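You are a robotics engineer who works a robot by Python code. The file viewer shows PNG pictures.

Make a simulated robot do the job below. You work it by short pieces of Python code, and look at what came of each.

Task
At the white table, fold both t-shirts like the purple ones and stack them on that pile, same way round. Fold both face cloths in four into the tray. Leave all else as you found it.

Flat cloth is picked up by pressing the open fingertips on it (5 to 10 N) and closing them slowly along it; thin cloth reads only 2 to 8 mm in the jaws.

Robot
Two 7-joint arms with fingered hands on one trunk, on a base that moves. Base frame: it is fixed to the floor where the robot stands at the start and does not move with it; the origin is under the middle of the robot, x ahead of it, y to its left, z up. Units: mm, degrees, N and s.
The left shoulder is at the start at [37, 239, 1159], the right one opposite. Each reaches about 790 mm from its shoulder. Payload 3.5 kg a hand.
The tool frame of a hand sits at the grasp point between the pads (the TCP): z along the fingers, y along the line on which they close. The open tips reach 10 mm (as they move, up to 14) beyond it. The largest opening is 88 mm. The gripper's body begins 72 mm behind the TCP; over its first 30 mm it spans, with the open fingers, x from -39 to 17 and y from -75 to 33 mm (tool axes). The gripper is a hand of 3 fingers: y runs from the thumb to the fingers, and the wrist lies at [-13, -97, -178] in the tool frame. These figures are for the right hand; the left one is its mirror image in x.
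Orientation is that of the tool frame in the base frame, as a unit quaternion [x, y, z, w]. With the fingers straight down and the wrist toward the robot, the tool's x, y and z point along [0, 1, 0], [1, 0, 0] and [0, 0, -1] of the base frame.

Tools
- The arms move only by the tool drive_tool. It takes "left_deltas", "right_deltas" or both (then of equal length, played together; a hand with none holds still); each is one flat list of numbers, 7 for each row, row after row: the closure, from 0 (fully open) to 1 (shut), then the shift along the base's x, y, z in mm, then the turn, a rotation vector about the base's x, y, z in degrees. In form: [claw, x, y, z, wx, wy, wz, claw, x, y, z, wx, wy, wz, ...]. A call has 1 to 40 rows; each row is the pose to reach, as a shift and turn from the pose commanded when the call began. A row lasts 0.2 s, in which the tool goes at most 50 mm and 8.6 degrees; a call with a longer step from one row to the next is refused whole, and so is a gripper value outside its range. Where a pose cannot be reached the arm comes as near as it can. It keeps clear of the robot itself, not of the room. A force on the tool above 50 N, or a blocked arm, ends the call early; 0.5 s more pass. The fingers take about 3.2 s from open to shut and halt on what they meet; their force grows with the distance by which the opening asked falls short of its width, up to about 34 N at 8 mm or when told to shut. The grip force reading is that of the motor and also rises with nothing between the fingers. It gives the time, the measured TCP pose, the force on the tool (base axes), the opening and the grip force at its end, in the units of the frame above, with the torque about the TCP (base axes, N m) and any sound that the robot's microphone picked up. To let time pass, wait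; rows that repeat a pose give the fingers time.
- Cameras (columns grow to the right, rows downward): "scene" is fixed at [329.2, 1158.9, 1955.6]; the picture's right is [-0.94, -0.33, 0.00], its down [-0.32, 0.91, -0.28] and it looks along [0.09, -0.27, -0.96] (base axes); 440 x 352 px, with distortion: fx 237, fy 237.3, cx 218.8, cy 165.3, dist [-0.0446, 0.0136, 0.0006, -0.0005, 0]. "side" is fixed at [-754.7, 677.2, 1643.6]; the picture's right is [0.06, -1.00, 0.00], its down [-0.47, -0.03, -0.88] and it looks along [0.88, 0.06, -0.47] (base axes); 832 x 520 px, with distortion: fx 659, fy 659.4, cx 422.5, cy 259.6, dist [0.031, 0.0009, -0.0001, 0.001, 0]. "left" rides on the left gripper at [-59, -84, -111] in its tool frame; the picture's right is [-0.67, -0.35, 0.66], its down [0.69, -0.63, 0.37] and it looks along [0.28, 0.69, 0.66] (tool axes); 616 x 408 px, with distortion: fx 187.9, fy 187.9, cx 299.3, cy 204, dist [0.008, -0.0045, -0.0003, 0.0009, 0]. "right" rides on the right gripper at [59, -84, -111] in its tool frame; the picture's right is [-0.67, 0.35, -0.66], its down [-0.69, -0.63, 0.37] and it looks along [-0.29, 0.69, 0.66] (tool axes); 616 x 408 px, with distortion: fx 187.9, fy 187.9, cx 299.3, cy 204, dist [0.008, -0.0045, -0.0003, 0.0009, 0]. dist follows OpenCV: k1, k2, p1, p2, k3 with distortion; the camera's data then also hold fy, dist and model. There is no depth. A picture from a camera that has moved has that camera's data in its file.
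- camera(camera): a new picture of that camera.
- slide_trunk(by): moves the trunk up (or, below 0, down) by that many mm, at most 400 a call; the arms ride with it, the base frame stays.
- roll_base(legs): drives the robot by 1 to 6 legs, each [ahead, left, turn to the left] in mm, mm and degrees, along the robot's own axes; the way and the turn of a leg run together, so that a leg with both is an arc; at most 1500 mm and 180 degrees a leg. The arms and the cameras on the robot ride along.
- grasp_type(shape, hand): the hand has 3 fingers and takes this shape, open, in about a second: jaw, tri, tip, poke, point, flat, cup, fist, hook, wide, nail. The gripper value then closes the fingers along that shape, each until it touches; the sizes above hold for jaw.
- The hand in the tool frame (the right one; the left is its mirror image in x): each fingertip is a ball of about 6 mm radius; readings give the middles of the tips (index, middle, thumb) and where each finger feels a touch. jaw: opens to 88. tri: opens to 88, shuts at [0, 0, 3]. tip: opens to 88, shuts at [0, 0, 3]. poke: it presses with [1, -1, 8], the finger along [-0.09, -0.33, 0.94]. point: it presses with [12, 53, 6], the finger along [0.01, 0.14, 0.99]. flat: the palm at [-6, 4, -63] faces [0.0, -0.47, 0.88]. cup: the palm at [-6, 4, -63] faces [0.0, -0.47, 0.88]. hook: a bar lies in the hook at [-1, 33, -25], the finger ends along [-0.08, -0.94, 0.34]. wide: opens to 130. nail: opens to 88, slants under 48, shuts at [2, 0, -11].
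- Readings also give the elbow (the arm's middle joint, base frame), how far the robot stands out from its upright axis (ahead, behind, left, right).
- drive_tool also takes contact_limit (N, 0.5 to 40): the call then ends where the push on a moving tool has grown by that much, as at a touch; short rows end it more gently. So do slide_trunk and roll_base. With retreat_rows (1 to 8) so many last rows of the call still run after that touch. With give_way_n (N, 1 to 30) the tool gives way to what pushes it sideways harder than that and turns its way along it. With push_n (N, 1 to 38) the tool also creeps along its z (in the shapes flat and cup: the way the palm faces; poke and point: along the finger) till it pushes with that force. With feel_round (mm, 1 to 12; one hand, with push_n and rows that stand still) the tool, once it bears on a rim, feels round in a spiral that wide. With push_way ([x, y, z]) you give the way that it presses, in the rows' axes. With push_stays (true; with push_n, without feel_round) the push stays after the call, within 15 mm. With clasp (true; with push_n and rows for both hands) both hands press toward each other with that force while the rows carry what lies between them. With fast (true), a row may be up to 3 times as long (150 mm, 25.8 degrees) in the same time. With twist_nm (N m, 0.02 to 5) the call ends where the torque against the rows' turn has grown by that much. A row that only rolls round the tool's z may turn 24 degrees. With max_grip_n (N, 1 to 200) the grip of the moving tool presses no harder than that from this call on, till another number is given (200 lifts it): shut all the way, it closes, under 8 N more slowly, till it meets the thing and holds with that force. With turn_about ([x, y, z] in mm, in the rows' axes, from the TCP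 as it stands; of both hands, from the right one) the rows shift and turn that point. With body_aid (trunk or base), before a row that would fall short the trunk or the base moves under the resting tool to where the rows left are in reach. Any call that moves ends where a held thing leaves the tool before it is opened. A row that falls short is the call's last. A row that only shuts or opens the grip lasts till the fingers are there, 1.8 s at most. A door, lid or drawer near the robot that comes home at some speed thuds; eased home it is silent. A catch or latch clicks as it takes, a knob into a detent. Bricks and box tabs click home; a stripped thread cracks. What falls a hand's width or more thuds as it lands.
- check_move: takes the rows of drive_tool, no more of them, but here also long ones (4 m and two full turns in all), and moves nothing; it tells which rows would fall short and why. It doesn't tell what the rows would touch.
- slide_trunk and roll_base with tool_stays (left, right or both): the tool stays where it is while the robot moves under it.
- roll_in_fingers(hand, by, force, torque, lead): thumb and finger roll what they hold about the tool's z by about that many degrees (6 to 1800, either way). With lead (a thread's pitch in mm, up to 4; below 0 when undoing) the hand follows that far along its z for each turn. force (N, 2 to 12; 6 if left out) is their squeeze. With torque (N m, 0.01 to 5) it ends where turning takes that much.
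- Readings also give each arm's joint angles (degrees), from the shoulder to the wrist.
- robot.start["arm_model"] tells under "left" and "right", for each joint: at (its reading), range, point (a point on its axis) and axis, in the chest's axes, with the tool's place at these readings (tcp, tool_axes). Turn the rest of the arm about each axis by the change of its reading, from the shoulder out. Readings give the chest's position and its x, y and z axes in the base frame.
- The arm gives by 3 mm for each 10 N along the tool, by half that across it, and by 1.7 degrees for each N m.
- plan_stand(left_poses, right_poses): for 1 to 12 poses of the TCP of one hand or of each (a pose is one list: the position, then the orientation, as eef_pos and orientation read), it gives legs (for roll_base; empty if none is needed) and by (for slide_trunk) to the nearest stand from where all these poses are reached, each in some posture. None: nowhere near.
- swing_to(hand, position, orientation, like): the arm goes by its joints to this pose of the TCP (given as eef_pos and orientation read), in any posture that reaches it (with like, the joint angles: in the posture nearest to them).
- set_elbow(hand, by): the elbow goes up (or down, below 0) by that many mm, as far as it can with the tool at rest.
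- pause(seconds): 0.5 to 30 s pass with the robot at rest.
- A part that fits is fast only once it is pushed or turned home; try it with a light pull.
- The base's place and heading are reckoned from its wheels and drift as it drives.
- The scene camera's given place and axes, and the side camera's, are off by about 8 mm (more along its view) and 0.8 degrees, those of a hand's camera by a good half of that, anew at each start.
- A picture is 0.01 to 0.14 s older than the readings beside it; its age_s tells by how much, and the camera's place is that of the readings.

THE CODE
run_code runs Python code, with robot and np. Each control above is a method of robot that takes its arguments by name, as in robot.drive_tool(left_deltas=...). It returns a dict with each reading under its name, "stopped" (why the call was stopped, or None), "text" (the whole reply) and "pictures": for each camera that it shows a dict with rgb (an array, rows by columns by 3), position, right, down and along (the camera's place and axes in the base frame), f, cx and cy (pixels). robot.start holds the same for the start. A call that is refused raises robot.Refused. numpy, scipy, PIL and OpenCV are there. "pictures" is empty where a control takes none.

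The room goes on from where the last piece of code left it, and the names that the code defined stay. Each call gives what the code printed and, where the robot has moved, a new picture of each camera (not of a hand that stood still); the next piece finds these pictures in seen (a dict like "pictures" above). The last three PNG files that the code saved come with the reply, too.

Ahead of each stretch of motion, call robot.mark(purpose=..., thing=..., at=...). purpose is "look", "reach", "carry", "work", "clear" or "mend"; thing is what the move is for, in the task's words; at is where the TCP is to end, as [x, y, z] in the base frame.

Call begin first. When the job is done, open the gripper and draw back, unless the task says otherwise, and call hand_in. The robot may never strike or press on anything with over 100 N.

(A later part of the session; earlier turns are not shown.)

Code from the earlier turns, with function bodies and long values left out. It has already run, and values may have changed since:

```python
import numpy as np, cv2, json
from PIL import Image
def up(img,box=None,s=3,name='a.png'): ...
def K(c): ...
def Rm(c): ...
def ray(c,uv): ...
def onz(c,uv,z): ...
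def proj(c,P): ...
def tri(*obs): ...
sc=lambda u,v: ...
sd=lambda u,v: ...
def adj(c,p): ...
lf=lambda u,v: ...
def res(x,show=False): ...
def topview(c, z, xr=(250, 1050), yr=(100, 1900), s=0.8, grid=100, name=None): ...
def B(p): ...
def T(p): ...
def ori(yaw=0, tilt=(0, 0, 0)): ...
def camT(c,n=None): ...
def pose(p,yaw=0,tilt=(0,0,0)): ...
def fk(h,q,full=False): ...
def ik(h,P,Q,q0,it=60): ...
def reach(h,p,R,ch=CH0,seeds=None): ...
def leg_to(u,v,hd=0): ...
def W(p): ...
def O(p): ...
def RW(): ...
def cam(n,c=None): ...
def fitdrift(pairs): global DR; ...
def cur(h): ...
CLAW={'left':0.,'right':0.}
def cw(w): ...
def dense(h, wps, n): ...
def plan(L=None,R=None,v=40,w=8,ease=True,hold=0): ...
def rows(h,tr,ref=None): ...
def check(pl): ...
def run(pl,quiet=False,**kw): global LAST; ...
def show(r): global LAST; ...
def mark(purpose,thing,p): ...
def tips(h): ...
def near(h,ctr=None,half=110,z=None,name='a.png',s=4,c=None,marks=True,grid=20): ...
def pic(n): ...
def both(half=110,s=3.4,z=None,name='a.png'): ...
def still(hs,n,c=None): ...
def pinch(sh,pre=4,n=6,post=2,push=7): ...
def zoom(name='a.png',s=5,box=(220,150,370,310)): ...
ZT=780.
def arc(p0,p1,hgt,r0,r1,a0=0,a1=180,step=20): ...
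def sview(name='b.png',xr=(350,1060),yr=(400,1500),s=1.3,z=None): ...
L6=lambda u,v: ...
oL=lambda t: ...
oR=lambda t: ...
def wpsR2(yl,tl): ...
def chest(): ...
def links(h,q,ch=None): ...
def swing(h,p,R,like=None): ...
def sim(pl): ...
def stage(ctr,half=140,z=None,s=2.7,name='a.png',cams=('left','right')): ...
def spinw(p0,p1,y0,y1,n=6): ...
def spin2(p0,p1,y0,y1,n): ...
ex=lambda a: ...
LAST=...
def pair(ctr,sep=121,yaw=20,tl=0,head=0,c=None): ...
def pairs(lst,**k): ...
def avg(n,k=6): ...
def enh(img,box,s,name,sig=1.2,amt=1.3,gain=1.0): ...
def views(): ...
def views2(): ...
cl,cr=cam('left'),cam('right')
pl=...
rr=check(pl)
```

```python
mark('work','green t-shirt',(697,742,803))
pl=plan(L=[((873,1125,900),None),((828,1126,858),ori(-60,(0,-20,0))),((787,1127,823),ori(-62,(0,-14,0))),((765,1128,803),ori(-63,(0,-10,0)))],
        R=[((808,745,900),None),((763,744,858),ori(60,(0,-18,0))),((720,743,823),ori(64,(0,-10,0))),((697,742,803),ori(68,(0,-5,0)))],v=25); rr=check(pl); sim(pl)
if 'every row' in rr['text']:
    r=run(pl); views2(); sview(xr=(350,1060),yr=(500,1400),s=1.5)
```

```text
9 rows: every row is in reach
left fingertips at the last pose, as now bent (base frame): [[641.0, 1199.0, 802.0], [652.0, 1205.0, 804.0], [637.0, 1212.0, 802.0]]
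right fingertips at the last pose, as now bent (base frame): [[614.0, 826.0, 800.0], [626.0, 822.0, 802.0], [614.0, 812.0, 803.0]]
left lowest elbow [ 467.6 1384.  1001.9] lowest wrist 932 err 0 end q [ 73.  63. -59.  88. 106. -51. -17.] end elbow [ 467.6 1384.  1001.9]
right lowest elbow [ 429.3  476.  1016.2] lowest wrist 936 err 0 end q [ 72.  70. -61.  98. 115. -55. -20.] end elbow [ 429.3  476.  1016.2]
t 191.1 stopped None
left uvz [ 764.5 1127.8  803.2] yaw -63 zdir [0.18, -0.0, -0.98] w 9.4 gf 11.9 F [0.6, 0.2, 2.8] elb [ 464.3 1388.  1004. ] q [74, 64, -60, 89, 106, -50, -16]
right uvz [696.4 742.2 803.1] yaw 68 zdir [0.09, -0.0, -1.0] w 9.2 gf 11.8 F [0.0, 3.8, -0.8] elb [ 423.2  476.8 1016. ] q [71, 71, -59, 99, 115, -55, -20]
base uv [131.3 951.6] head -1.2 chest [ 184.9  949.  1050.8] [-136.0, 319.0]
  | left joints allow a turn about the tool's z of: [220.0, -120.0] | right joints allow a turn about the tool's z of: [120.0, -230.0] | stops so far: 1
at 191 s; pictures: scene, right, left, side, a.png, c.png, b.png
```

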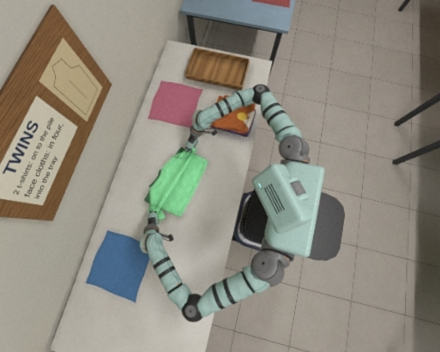

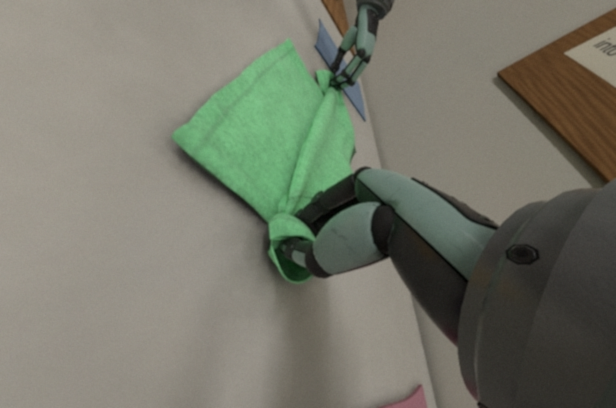

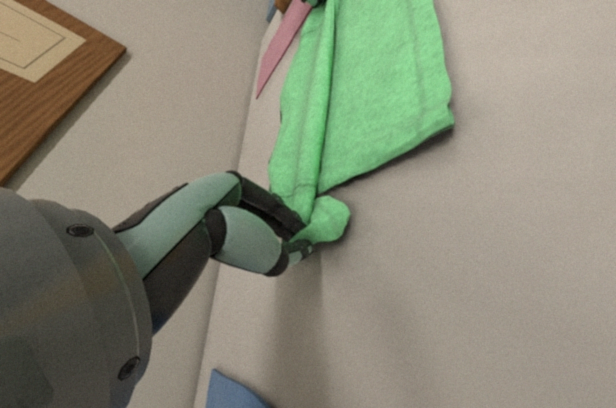

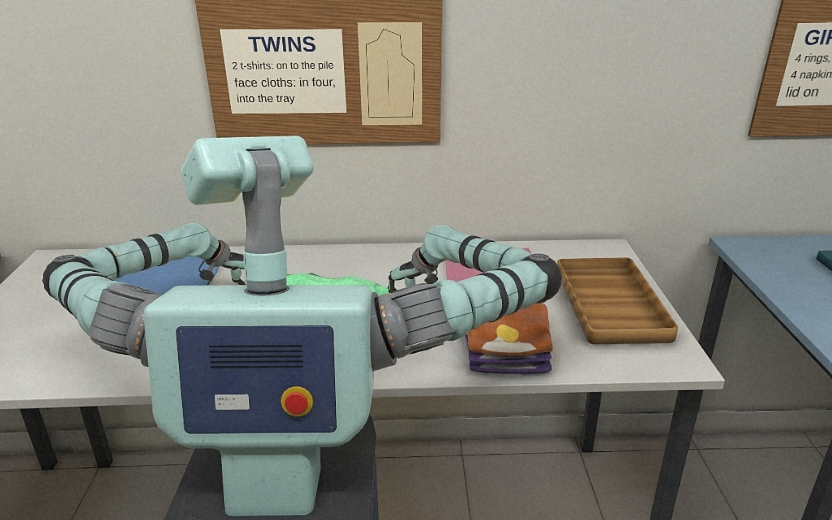

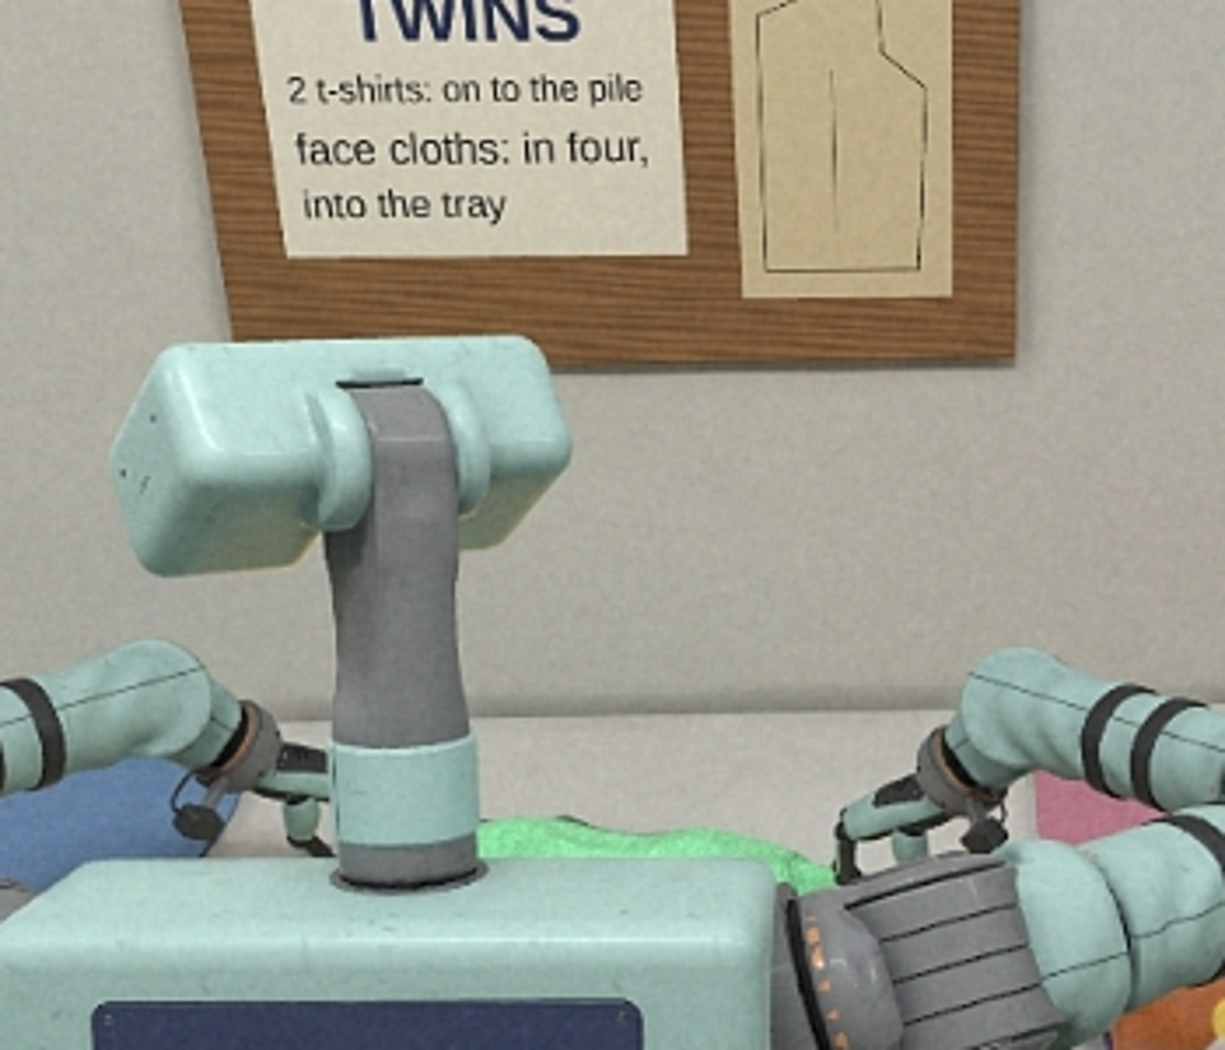

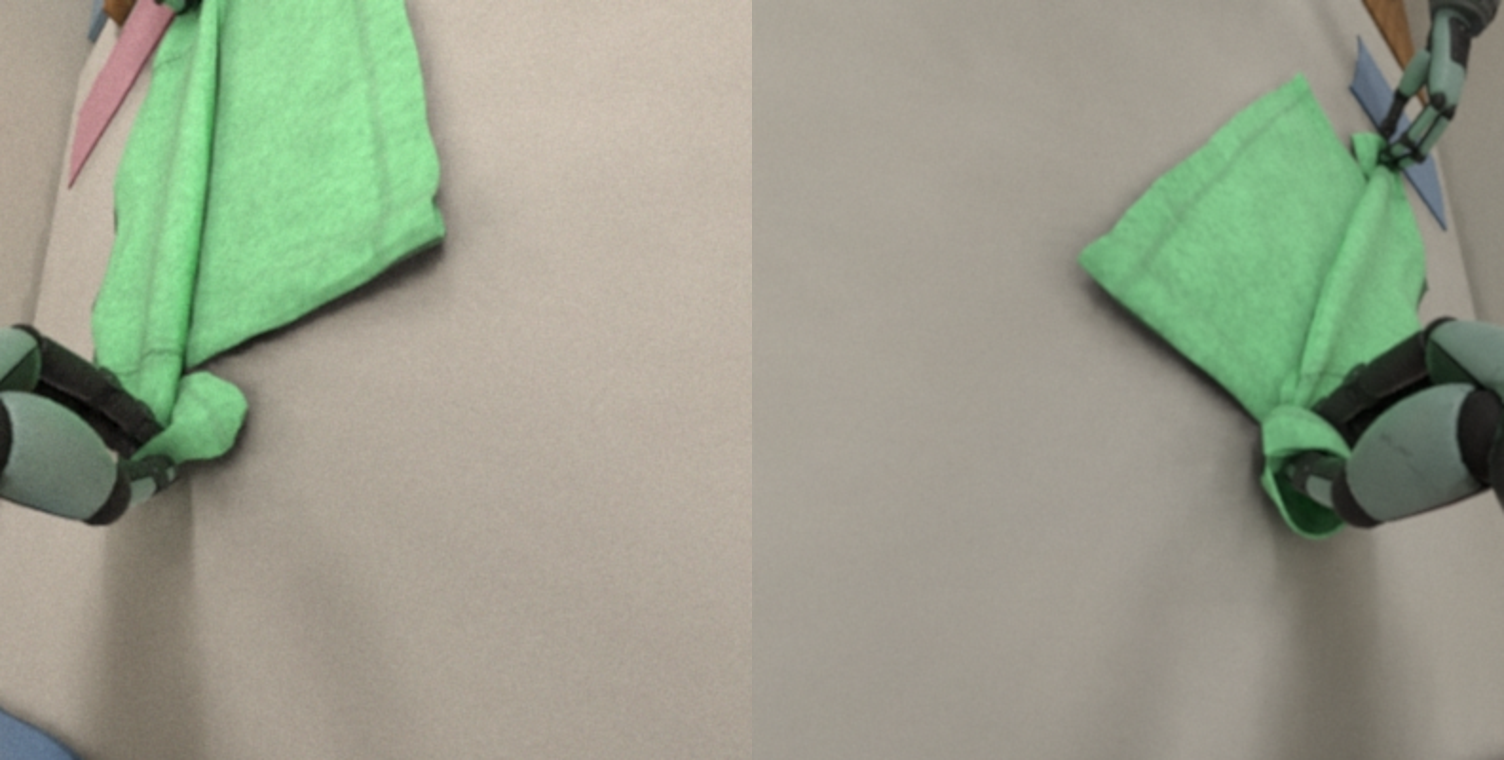

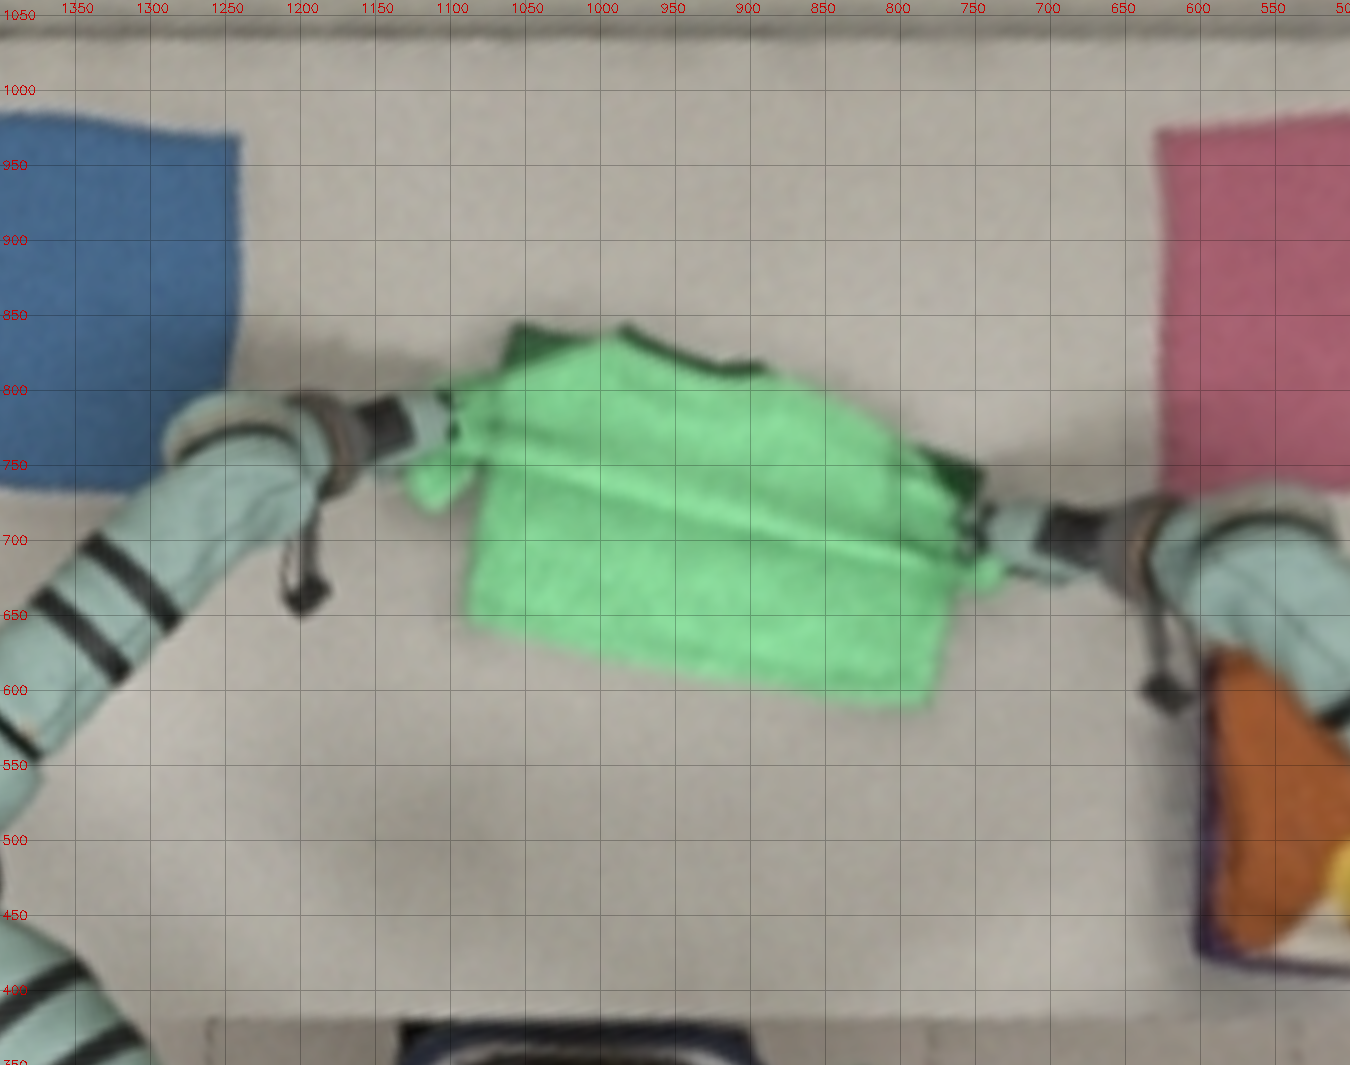

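```python
c=cw(34)
mark('clear','green t-shirt',(620,805,840))
run(plan(L=[((765,1132,804),None,c)],R=[((696,738,804),None,c)],v=25,ease=False,hold=3),quiet=True)
c=cw(14)
pl=plan(L=[((765,1150,830),None,cw(34)),((730,1135,865),ori(-80),cw(30)),((668,1062,835),ori(-100),c)],
        R=[((696,715,830),None,cw(34)),((665,735,865),ori(82),cw(30)),((620,805,835),ori(100),c)],v=35); rr=check(pl); sim(pl)
if 'every row' in rr['text']:
    r=run(pl); sview(xr=(350,1060),yr=(500,1400),s=1.5); both(half=150,s=2.5,z=ZT+5)
```

```text
8 rows: every row is in reach
left fingertips at the last pose, as now bent (base frame): [[545.0, 1108.0, 832.0], [558.0, 1107.0, 832.0], [553.0, 1154.0, 832.0]]
right fingertips at the last pose, as now bent (base frame): [[521.0, 891.0, 832.0], [534.0, 895.0, 832.0], [539.0, 847.0, 833.0]]
left lowest elbow [ 461.6 1391.7 1009.5] lowest wrist 944 err 0 end q [ 80.  58. -59.  92. 135. -80. -33.] end elbow [ 491.8 1356.5 1012.3]
right lowest elbow [ 455.5  499.5 1021.4] lowest wrist 948 err 0 end q [ 78.  65. -61. 103. 135. -76. -32.] end elbow [ 455.5  499.5 1021.4]
t 194.3 stopped None
left uvz [ 667.8 1061.6  834.4] yaw -100 zdir [0.0, 0.01, -1.0] w 16.0 gf 3.8 F [0.8, 0.0, 3.3] elb [ 490.  1357.9 1015. ] q [81, 58, -60, 92, 135, -80, -32]
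right uvz [619.1 805.3 835.3] yaw 100 zdir [-0.0, -0.0, -1.0] w 16.2 gf 7.6 F [0.7, 2.4, 0.0] elb [ 451.   499.8 1021. ] q [77, 65, -59, 104, 135, -77, -31]
base uv [131.3 951.6] head -1.2 chest [ 185.1  949.  1050.2] [-136.0, 319.0]
  | left joints allow a turn about the tool's z of: [50.0, -140.0] | right joints allow a turn about the tool's z of: [140.0, -60.0] | stops so far: 1
at 194 s; pictures: scene, right, left, side, b.png, a.png
```

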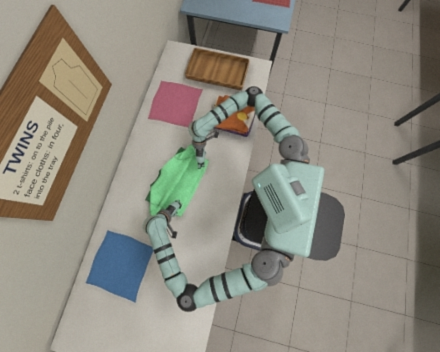

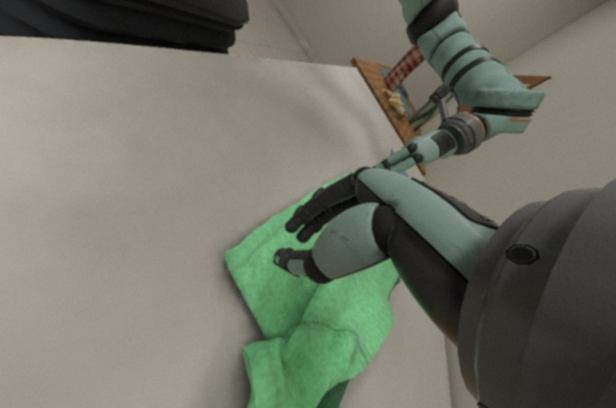

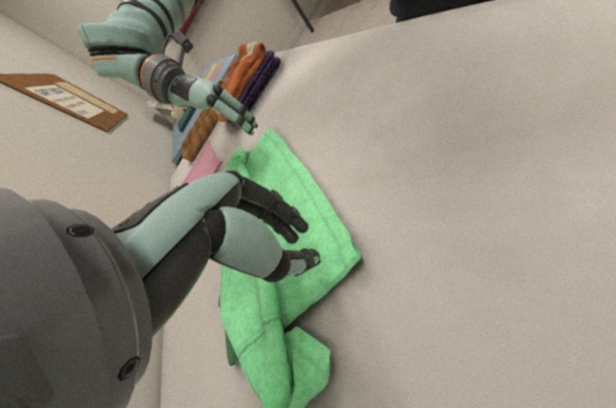

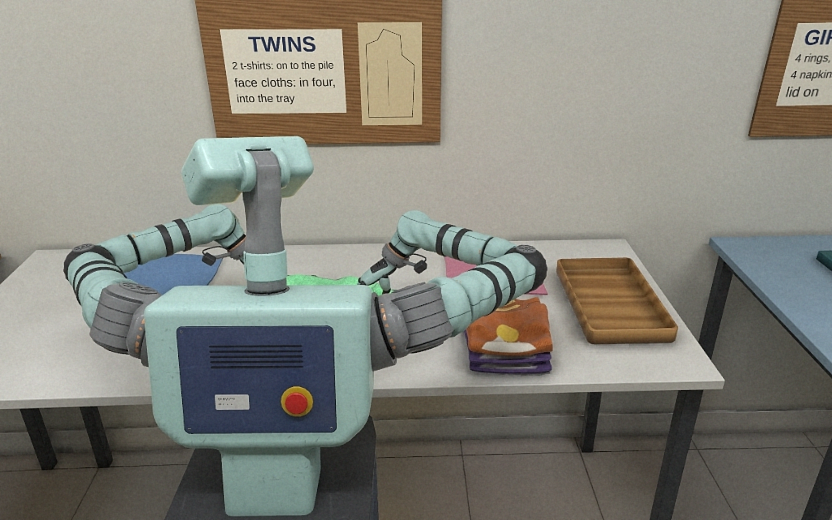

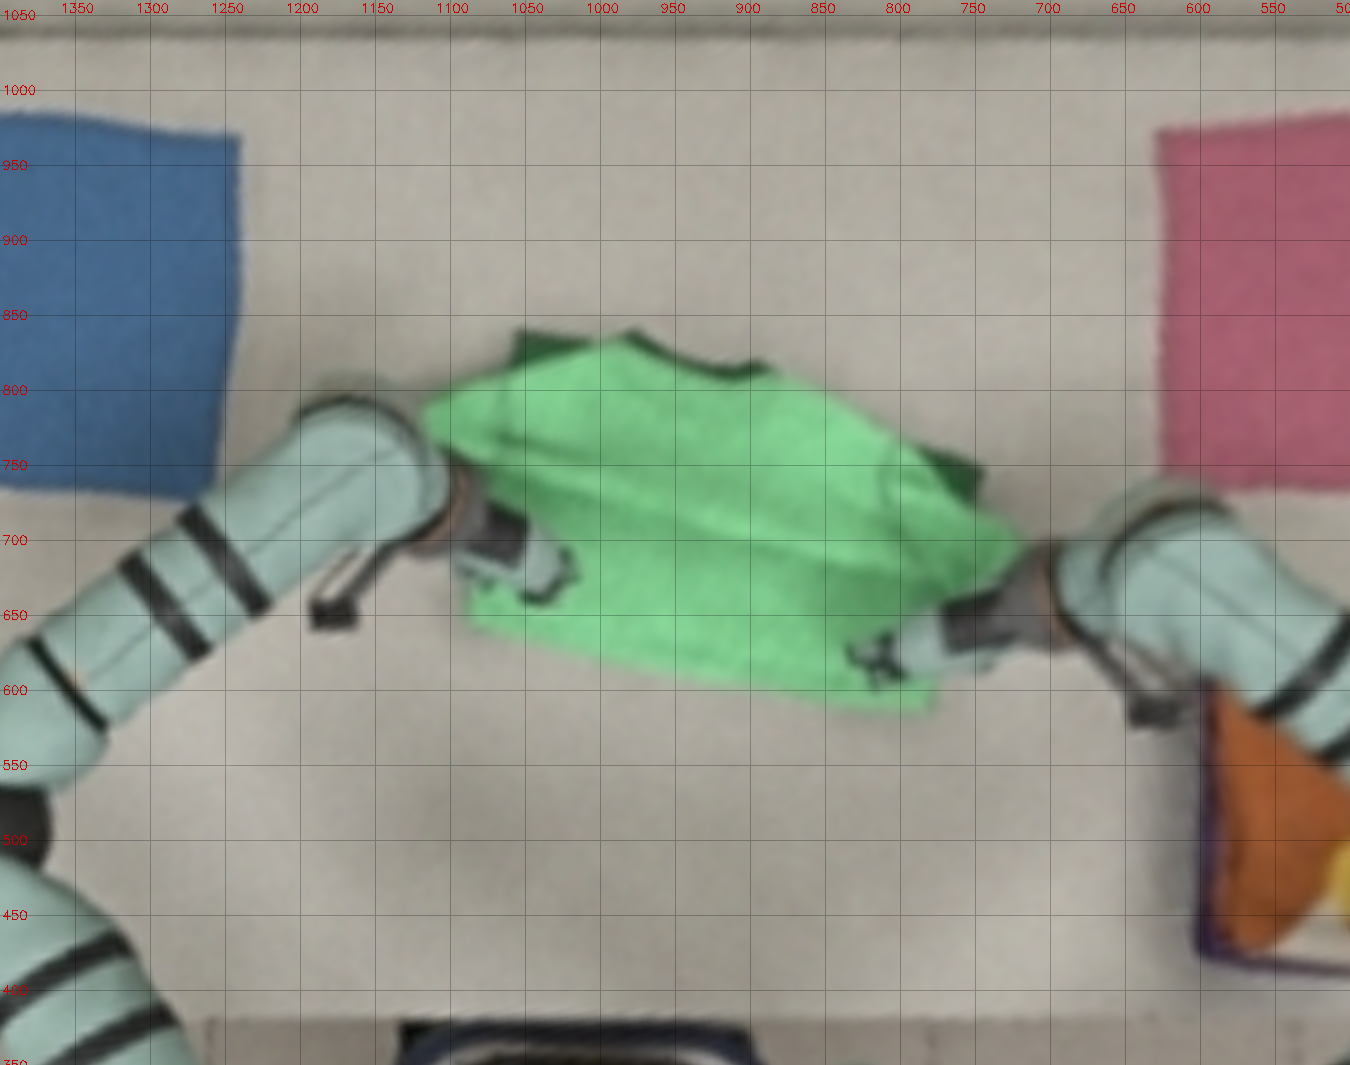

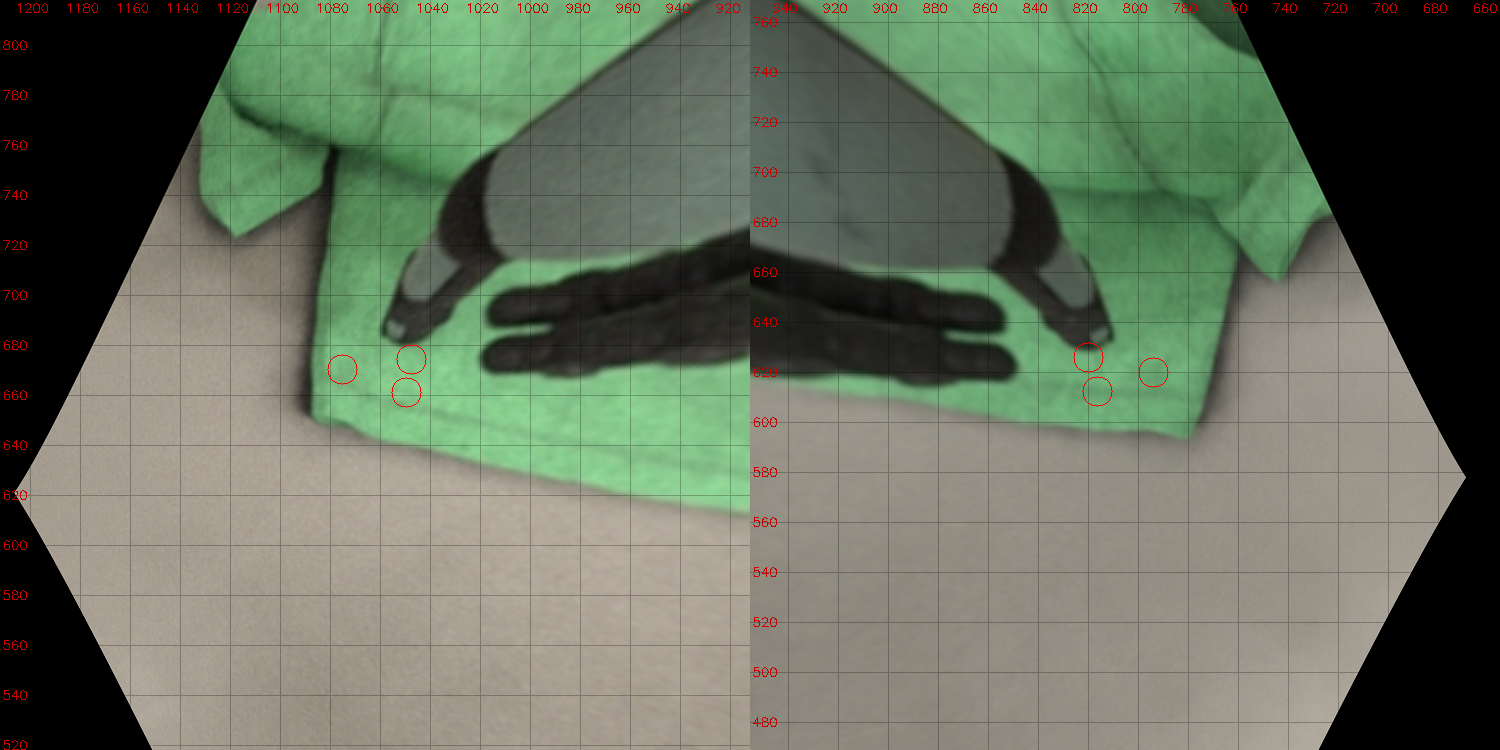

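```python
def drag_plan(z): return dict(L=[((555,1066,z),ori(-102)),((443,1070,z),ori(-106))],R=[((530,808,z),ori(104)),((443,810,z),ori(110))])
pl=plan(L=[((668,1059,795),None)]+drag_plan(795)['L'],R=[((619,806,795),None)]+drag_plan(795)['R'],v=25); rr=check(pl); sim(pl)
if 'every row' in rr['text']:
    mark('work','green t-shirt',(443,810,791))
    run(plan(L=[((668,1059,795),None)],R=[((619,806,795),None)],v=25),quiet=True)
    pl=plan(**drag_plan(795),v=22)
    for h in pl: pl[h]=[(cur(h)[0],cur(h)[1],CLAW[h])]*5+pl[h]
    r=run(pl,push_n=6); sview(xr=(350,1060),yr=(500,1400),s=1.5)
```

```text
12 rows: every row is in reach
left fingertips at the last pose, as now bent (base frame): [[320.0, 1102.0, 792.0], [333.0, 1100.0, 792.0], [329.0, 1128.0, 793.0]]
right fingertips at the last pose, as now bent (base frame): [[347.0, 864.0, 791.0], [359.0, 871.0, 791.0], [361.0, 845.0, 792.0]]
left lowest elbow [ 483.4 1362.7  992.4] lowest wrist 929 err 0 end q [ 63.  76. -61. 141. 109. -60. -17.] end elbow [ 409.  1435.  1011.8]
right lowest elbow [448.6 497.  997.2] lowest wrist 929 err 0 end q [ 64.  76. -61. 139. 116. -64. -25.] end elbow [ 396.2  453.5 1010.2]
t 199.4 stopped None
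left uvz [ 442.3 1070.   790.3] yaw -106 zdir [0.01, -0.01, -1.0] w 9.4 gf 1.7 F [1.8, -0.3, 4.9] elb [ 405.4 1436.9 1004. ] q [61, 76, -60, 142, 107, -60, -16]
right uvz [443.4 810.4 789.9] yaw 110 zdir [0.01, 0.0, -1.0] w 11.4 gf 2.8 F [2.0, 3.1, 3.9] elb [ 390.5  454.3 1009.9] q [63, 76, -61, 139, 115, -63, -26]
base uv [131.3 951.6] head -1.2 chest [ 183.6  949.1 1050.6] [-136.0, 319.0]
  | left joints allow a turn about the tool's z of: [200.0, -10.0] | right joints allow a turn about the tool's z of: [20.0, -190.0] | stops so far: 1
at 200 s; pictures: scene, right, left, side, b.png
```

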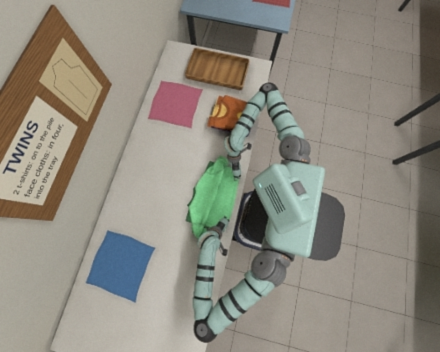

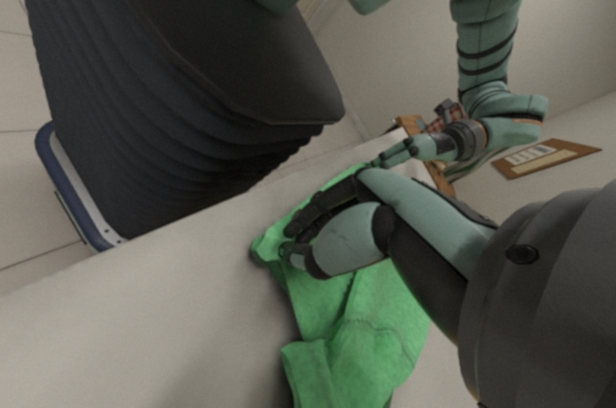

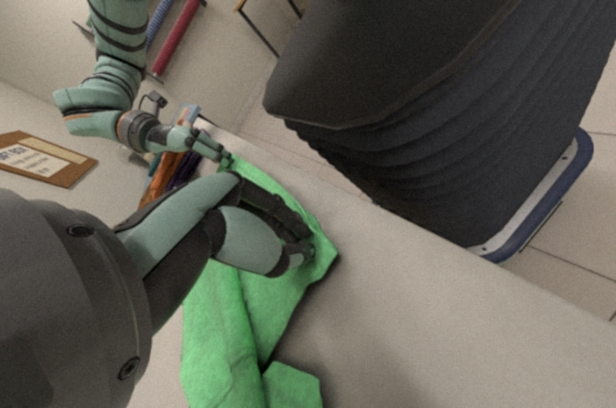

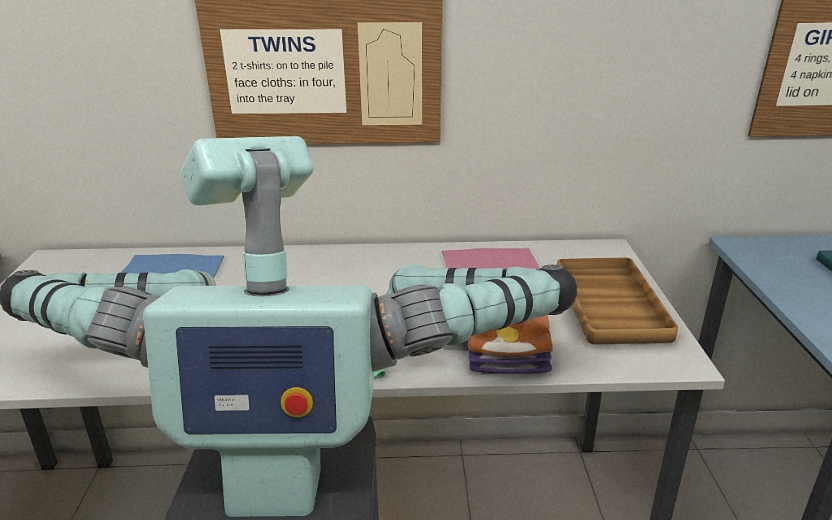

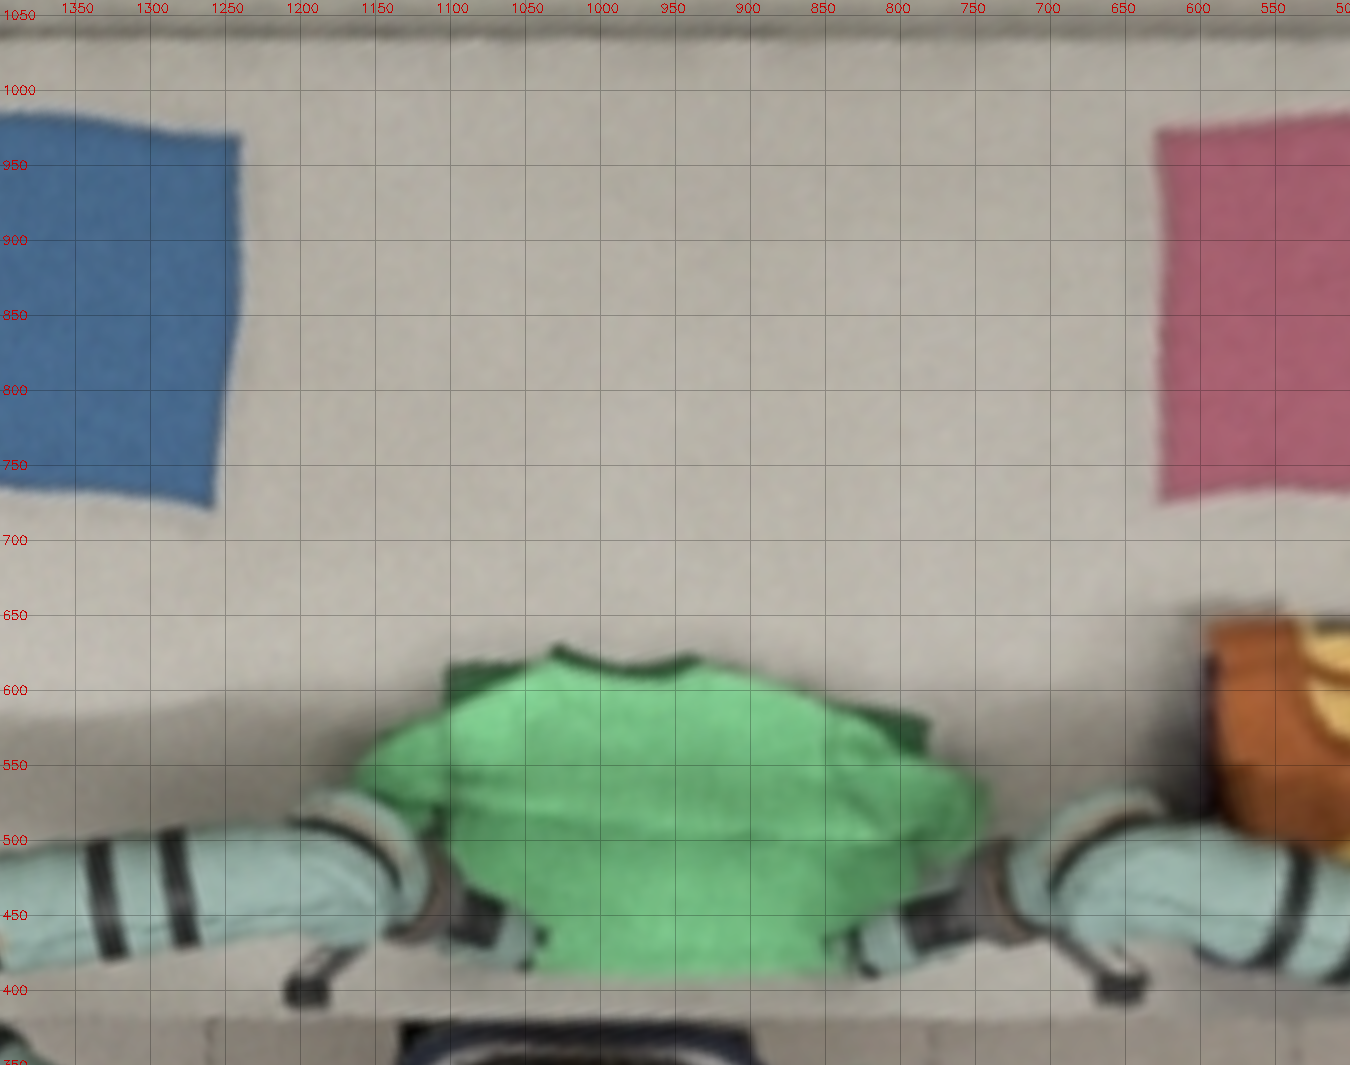

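```python
import inspect
print(cur('left'),cur('right'))
```

```text
(array([ 442.3, 1070. ,  790.3]), Rotation.from_matrix(array([[ 1. , -0.3,  0. ],
                            [-0.3, -1. , -0. ],
                            [ 0. ,  0. , -1. ]]))) (array([443.4, 810.4, 789.9]), Rotation.from_matrix(array([[-0.9, -0.3,  0. ],
                            [-0.3,  0.9,  0. ],
                            [-0. ,  0. , -1. ]])))
at 200 s; pictures: none, as the robot has not moved
```

```python
show(LAST)
sview(xr=(350,1060),yr=(600,1300),s=1.6,z=795)
Image.fromarray(np.hstack([pic('left')['rgb'],pic('right')['rgb']])).resize((1848,612),Image.LANCZOS).save('a.png')
Image.fromarray(pic('scene')['rgb']).resize((1320,1056),Image.LANCZOS).save('c.png')
```

```text
t 199.4 stopped None
left uvz [ 442.3 1070.   790.3] yaw -106 zdir [0.01, -0.01, -1.0] w 9.4 gf 1.7 F [1.8, -0.3, 4.9] elb [ 405.4 1436.9 1004. ] q [61, 76, -60, 142, 107, -60, -16]
right uvz [443.4 810.4 789.9] yaw 110 zdir [0.01, 0.0, -1.0] w 11.4 gf 2.8 F [2.0, 3.1, 3.9] elb [ 390.5  454.3 1009.9] q [63, 76, -61, 139, 115, -63, -26]
base uv [131.3 951.6] head -1.2 chest [ 183.6  949.1 1050.6] [-136.0, 319.0]
  | left joints allow a turn about the tool's z of: [200.0, -10.0] | right joints allow a turn about the tool's z of: [20.0, -190.0] | stops so far: 1
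at 200 s; pictures: b.png, a.png, c.png
```

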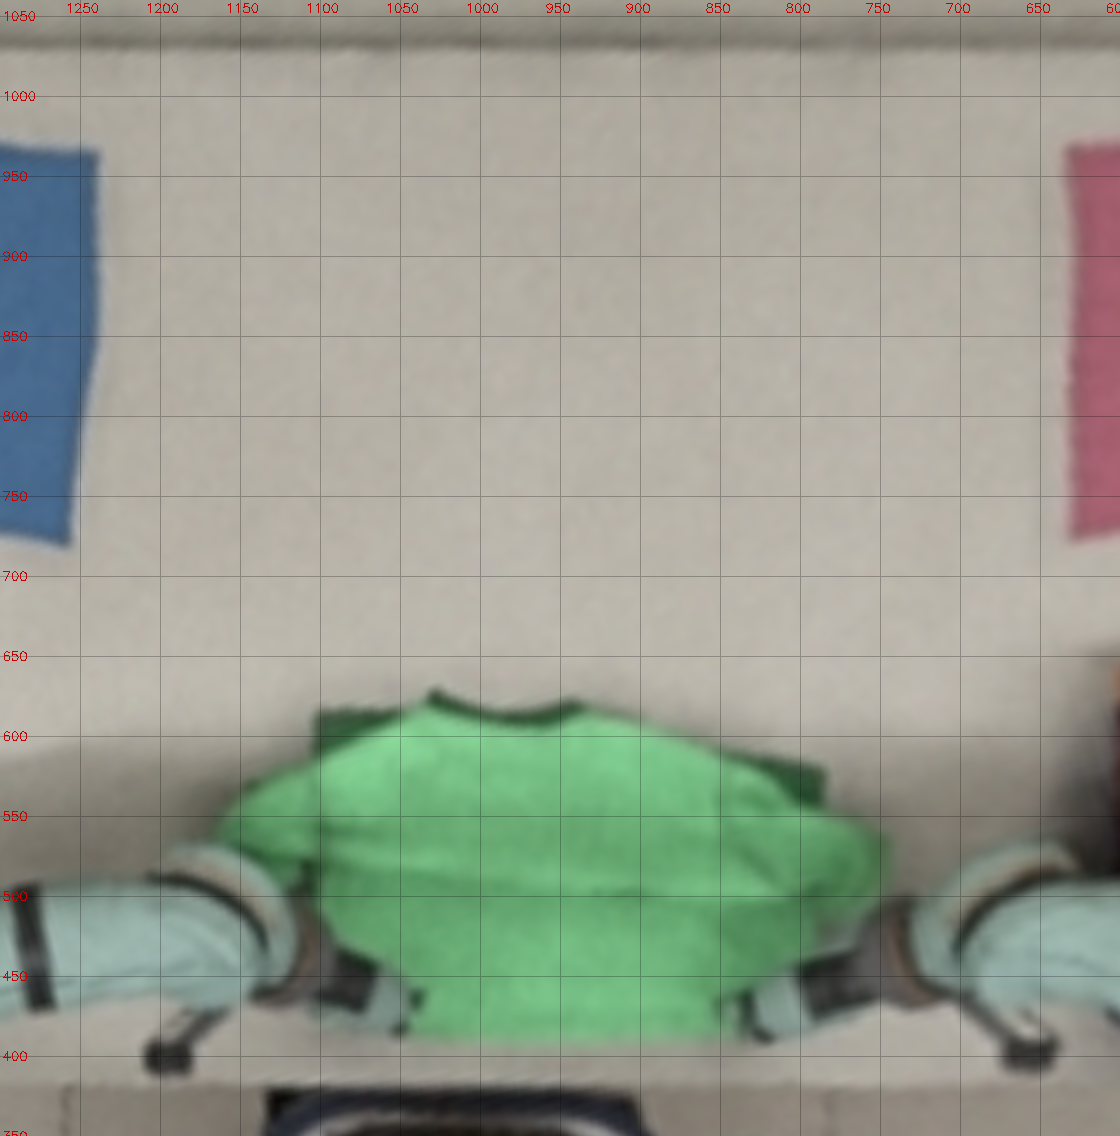

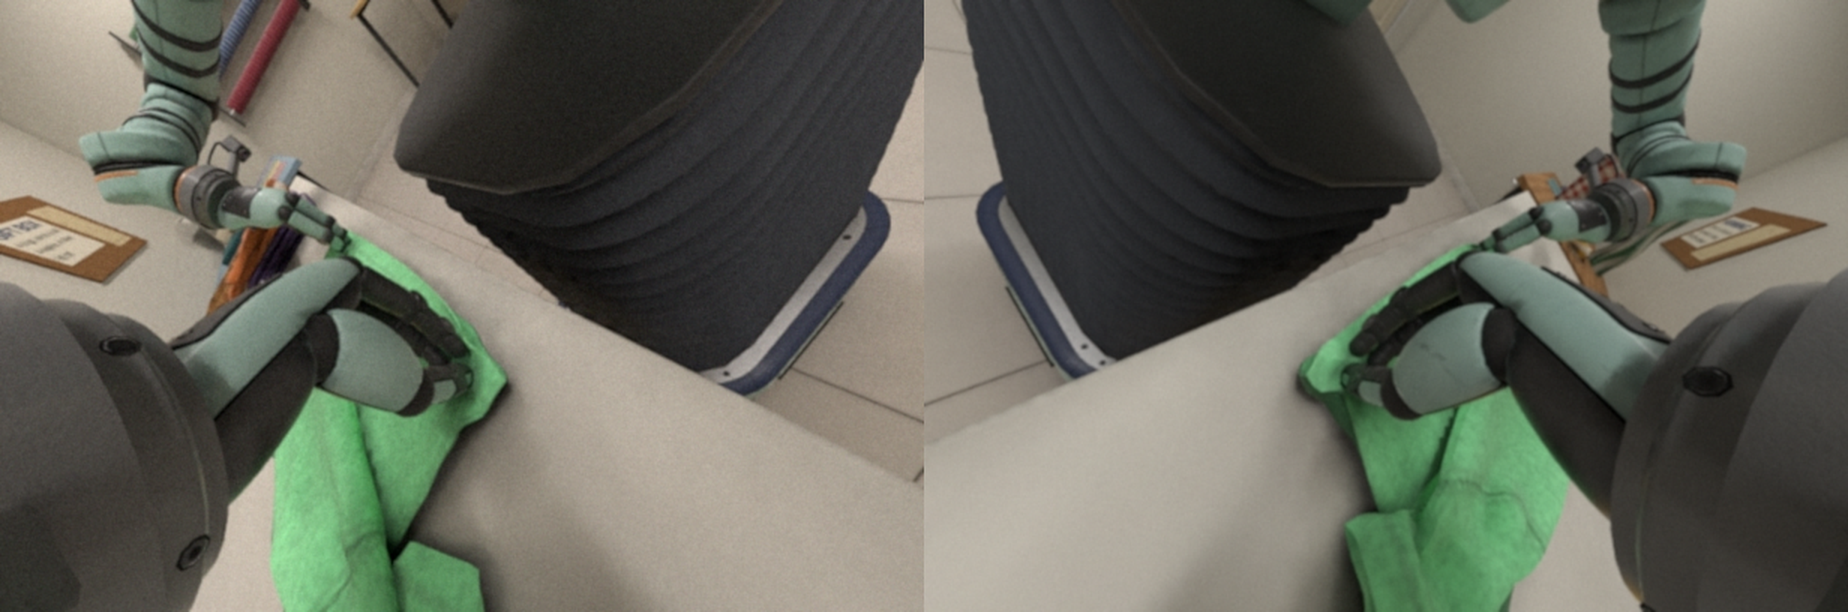

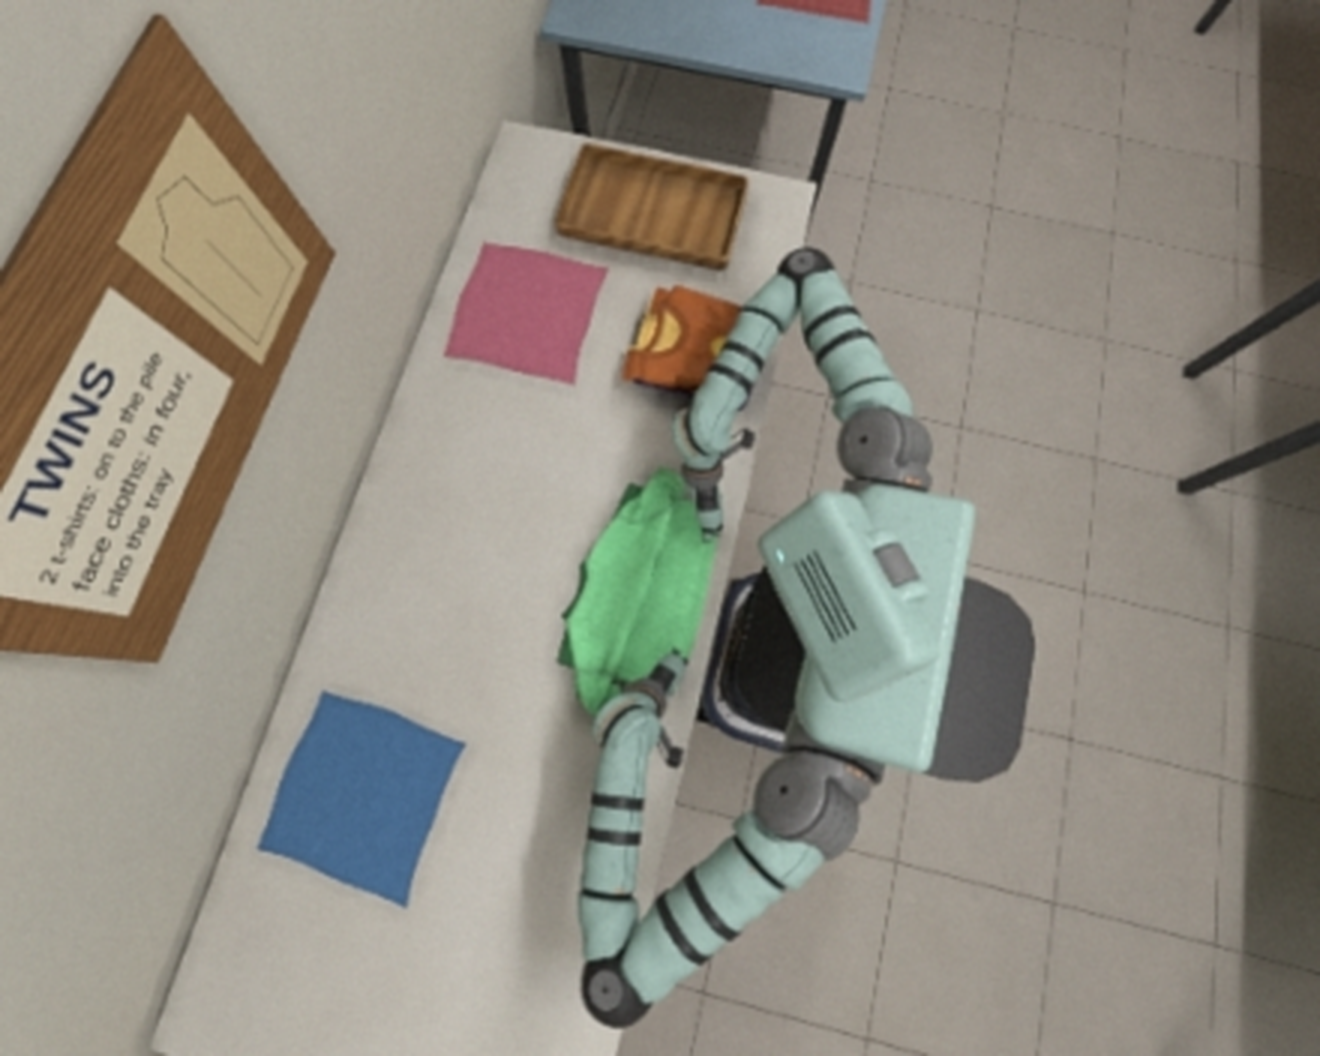

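```python
pL,RL=cur('left'); pR,RR=cur('right')
pl=plan(L=[(pL+[2,0,30],RL,cw(20)),((500,1080,865),ori(-75),cw(26)),((585,1070,865),ori(-28),cw(30))],
        R=[(pR+[2,0,30],RR,cw(20)),((500,830,865),ori(77),cw(26)),((580,880,865),ori(28),cw(30))],v=36,w=8)
r=check(pl); sim(pl)
if 'every row' in r['text']:
    mark('reach','green t-shirt',(585,1070,865))
    run(pl)
    sview(xr=(350,800),yr=(650,1250),s=2,z=795)
    Image.fromarray(np.hstack([pic('left')['rgb'],pic('right')['rgb']])).resize((1848,612),Image.LANCZOS).save('c.png')
    both(half=130,s=3.4,z=800)
```

```text
13 rows: every row is in reach
left fingertips at the last pose, as now bent (base frame): [[473.0, 1123.0, 861.0], [479.0, 1135.0, 860.0], [461.0, 1133.0, 862.0]]
right fingertips at the last pose, as now bent (base frame): [[488.0, 949.0, 861.0], [497.0, 938.0, 861.0], [477.0, 936.0, 862.0]]
left lowest elbow [ 366.5 1312.7  800.9] lowest wrist 941 err 2 end q [  44.   27.  -12.  136.   96. -148.   84.] end elbow [ 415.4 1281.2  817.6]
right lowest elbow [ 394.9  453.  1017.7] lowest wrist 940 err 0 end q [ 89.  59. -69. 134.  80. -89.  96.] end elbow [ 486.9  536.3 1048.3]
t 203.3 stopped None
left uvz [ 585.7 1070.8  864.2] yaw -28 zdir [-0.0, -0.0, -1.0] w 28.4 gf 0.0 F [-0.7, 1.1, 2.4] elb [ 446.5 1409.1 1043. ] q [78, 72, -59, 138, 81, -84, 86]
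right uvz [579.9 880.4 864.4] yaw 28 zdir [-0.0, 0.0, -1.0] w 29.6 gf 0.1 F [1.4, 2.1, -0.8] elb [ 484.3  536.3 1048. ] q [89, 60, -68, 135, 80, -89, 96]
base uv [131.3 951.6] head -1.2 chest [ 184.3  949.4 1050.5] [-136.0, 319.0]
  | left joints allow a turn about the tool's z of: [130.0, -50.0] | right joints allow a turn about the tool's z of: [50.0, -130.0] | stops so far: 1
at 203 s; pictures: scene, right, left, side, b.png, c.png, a.png
```

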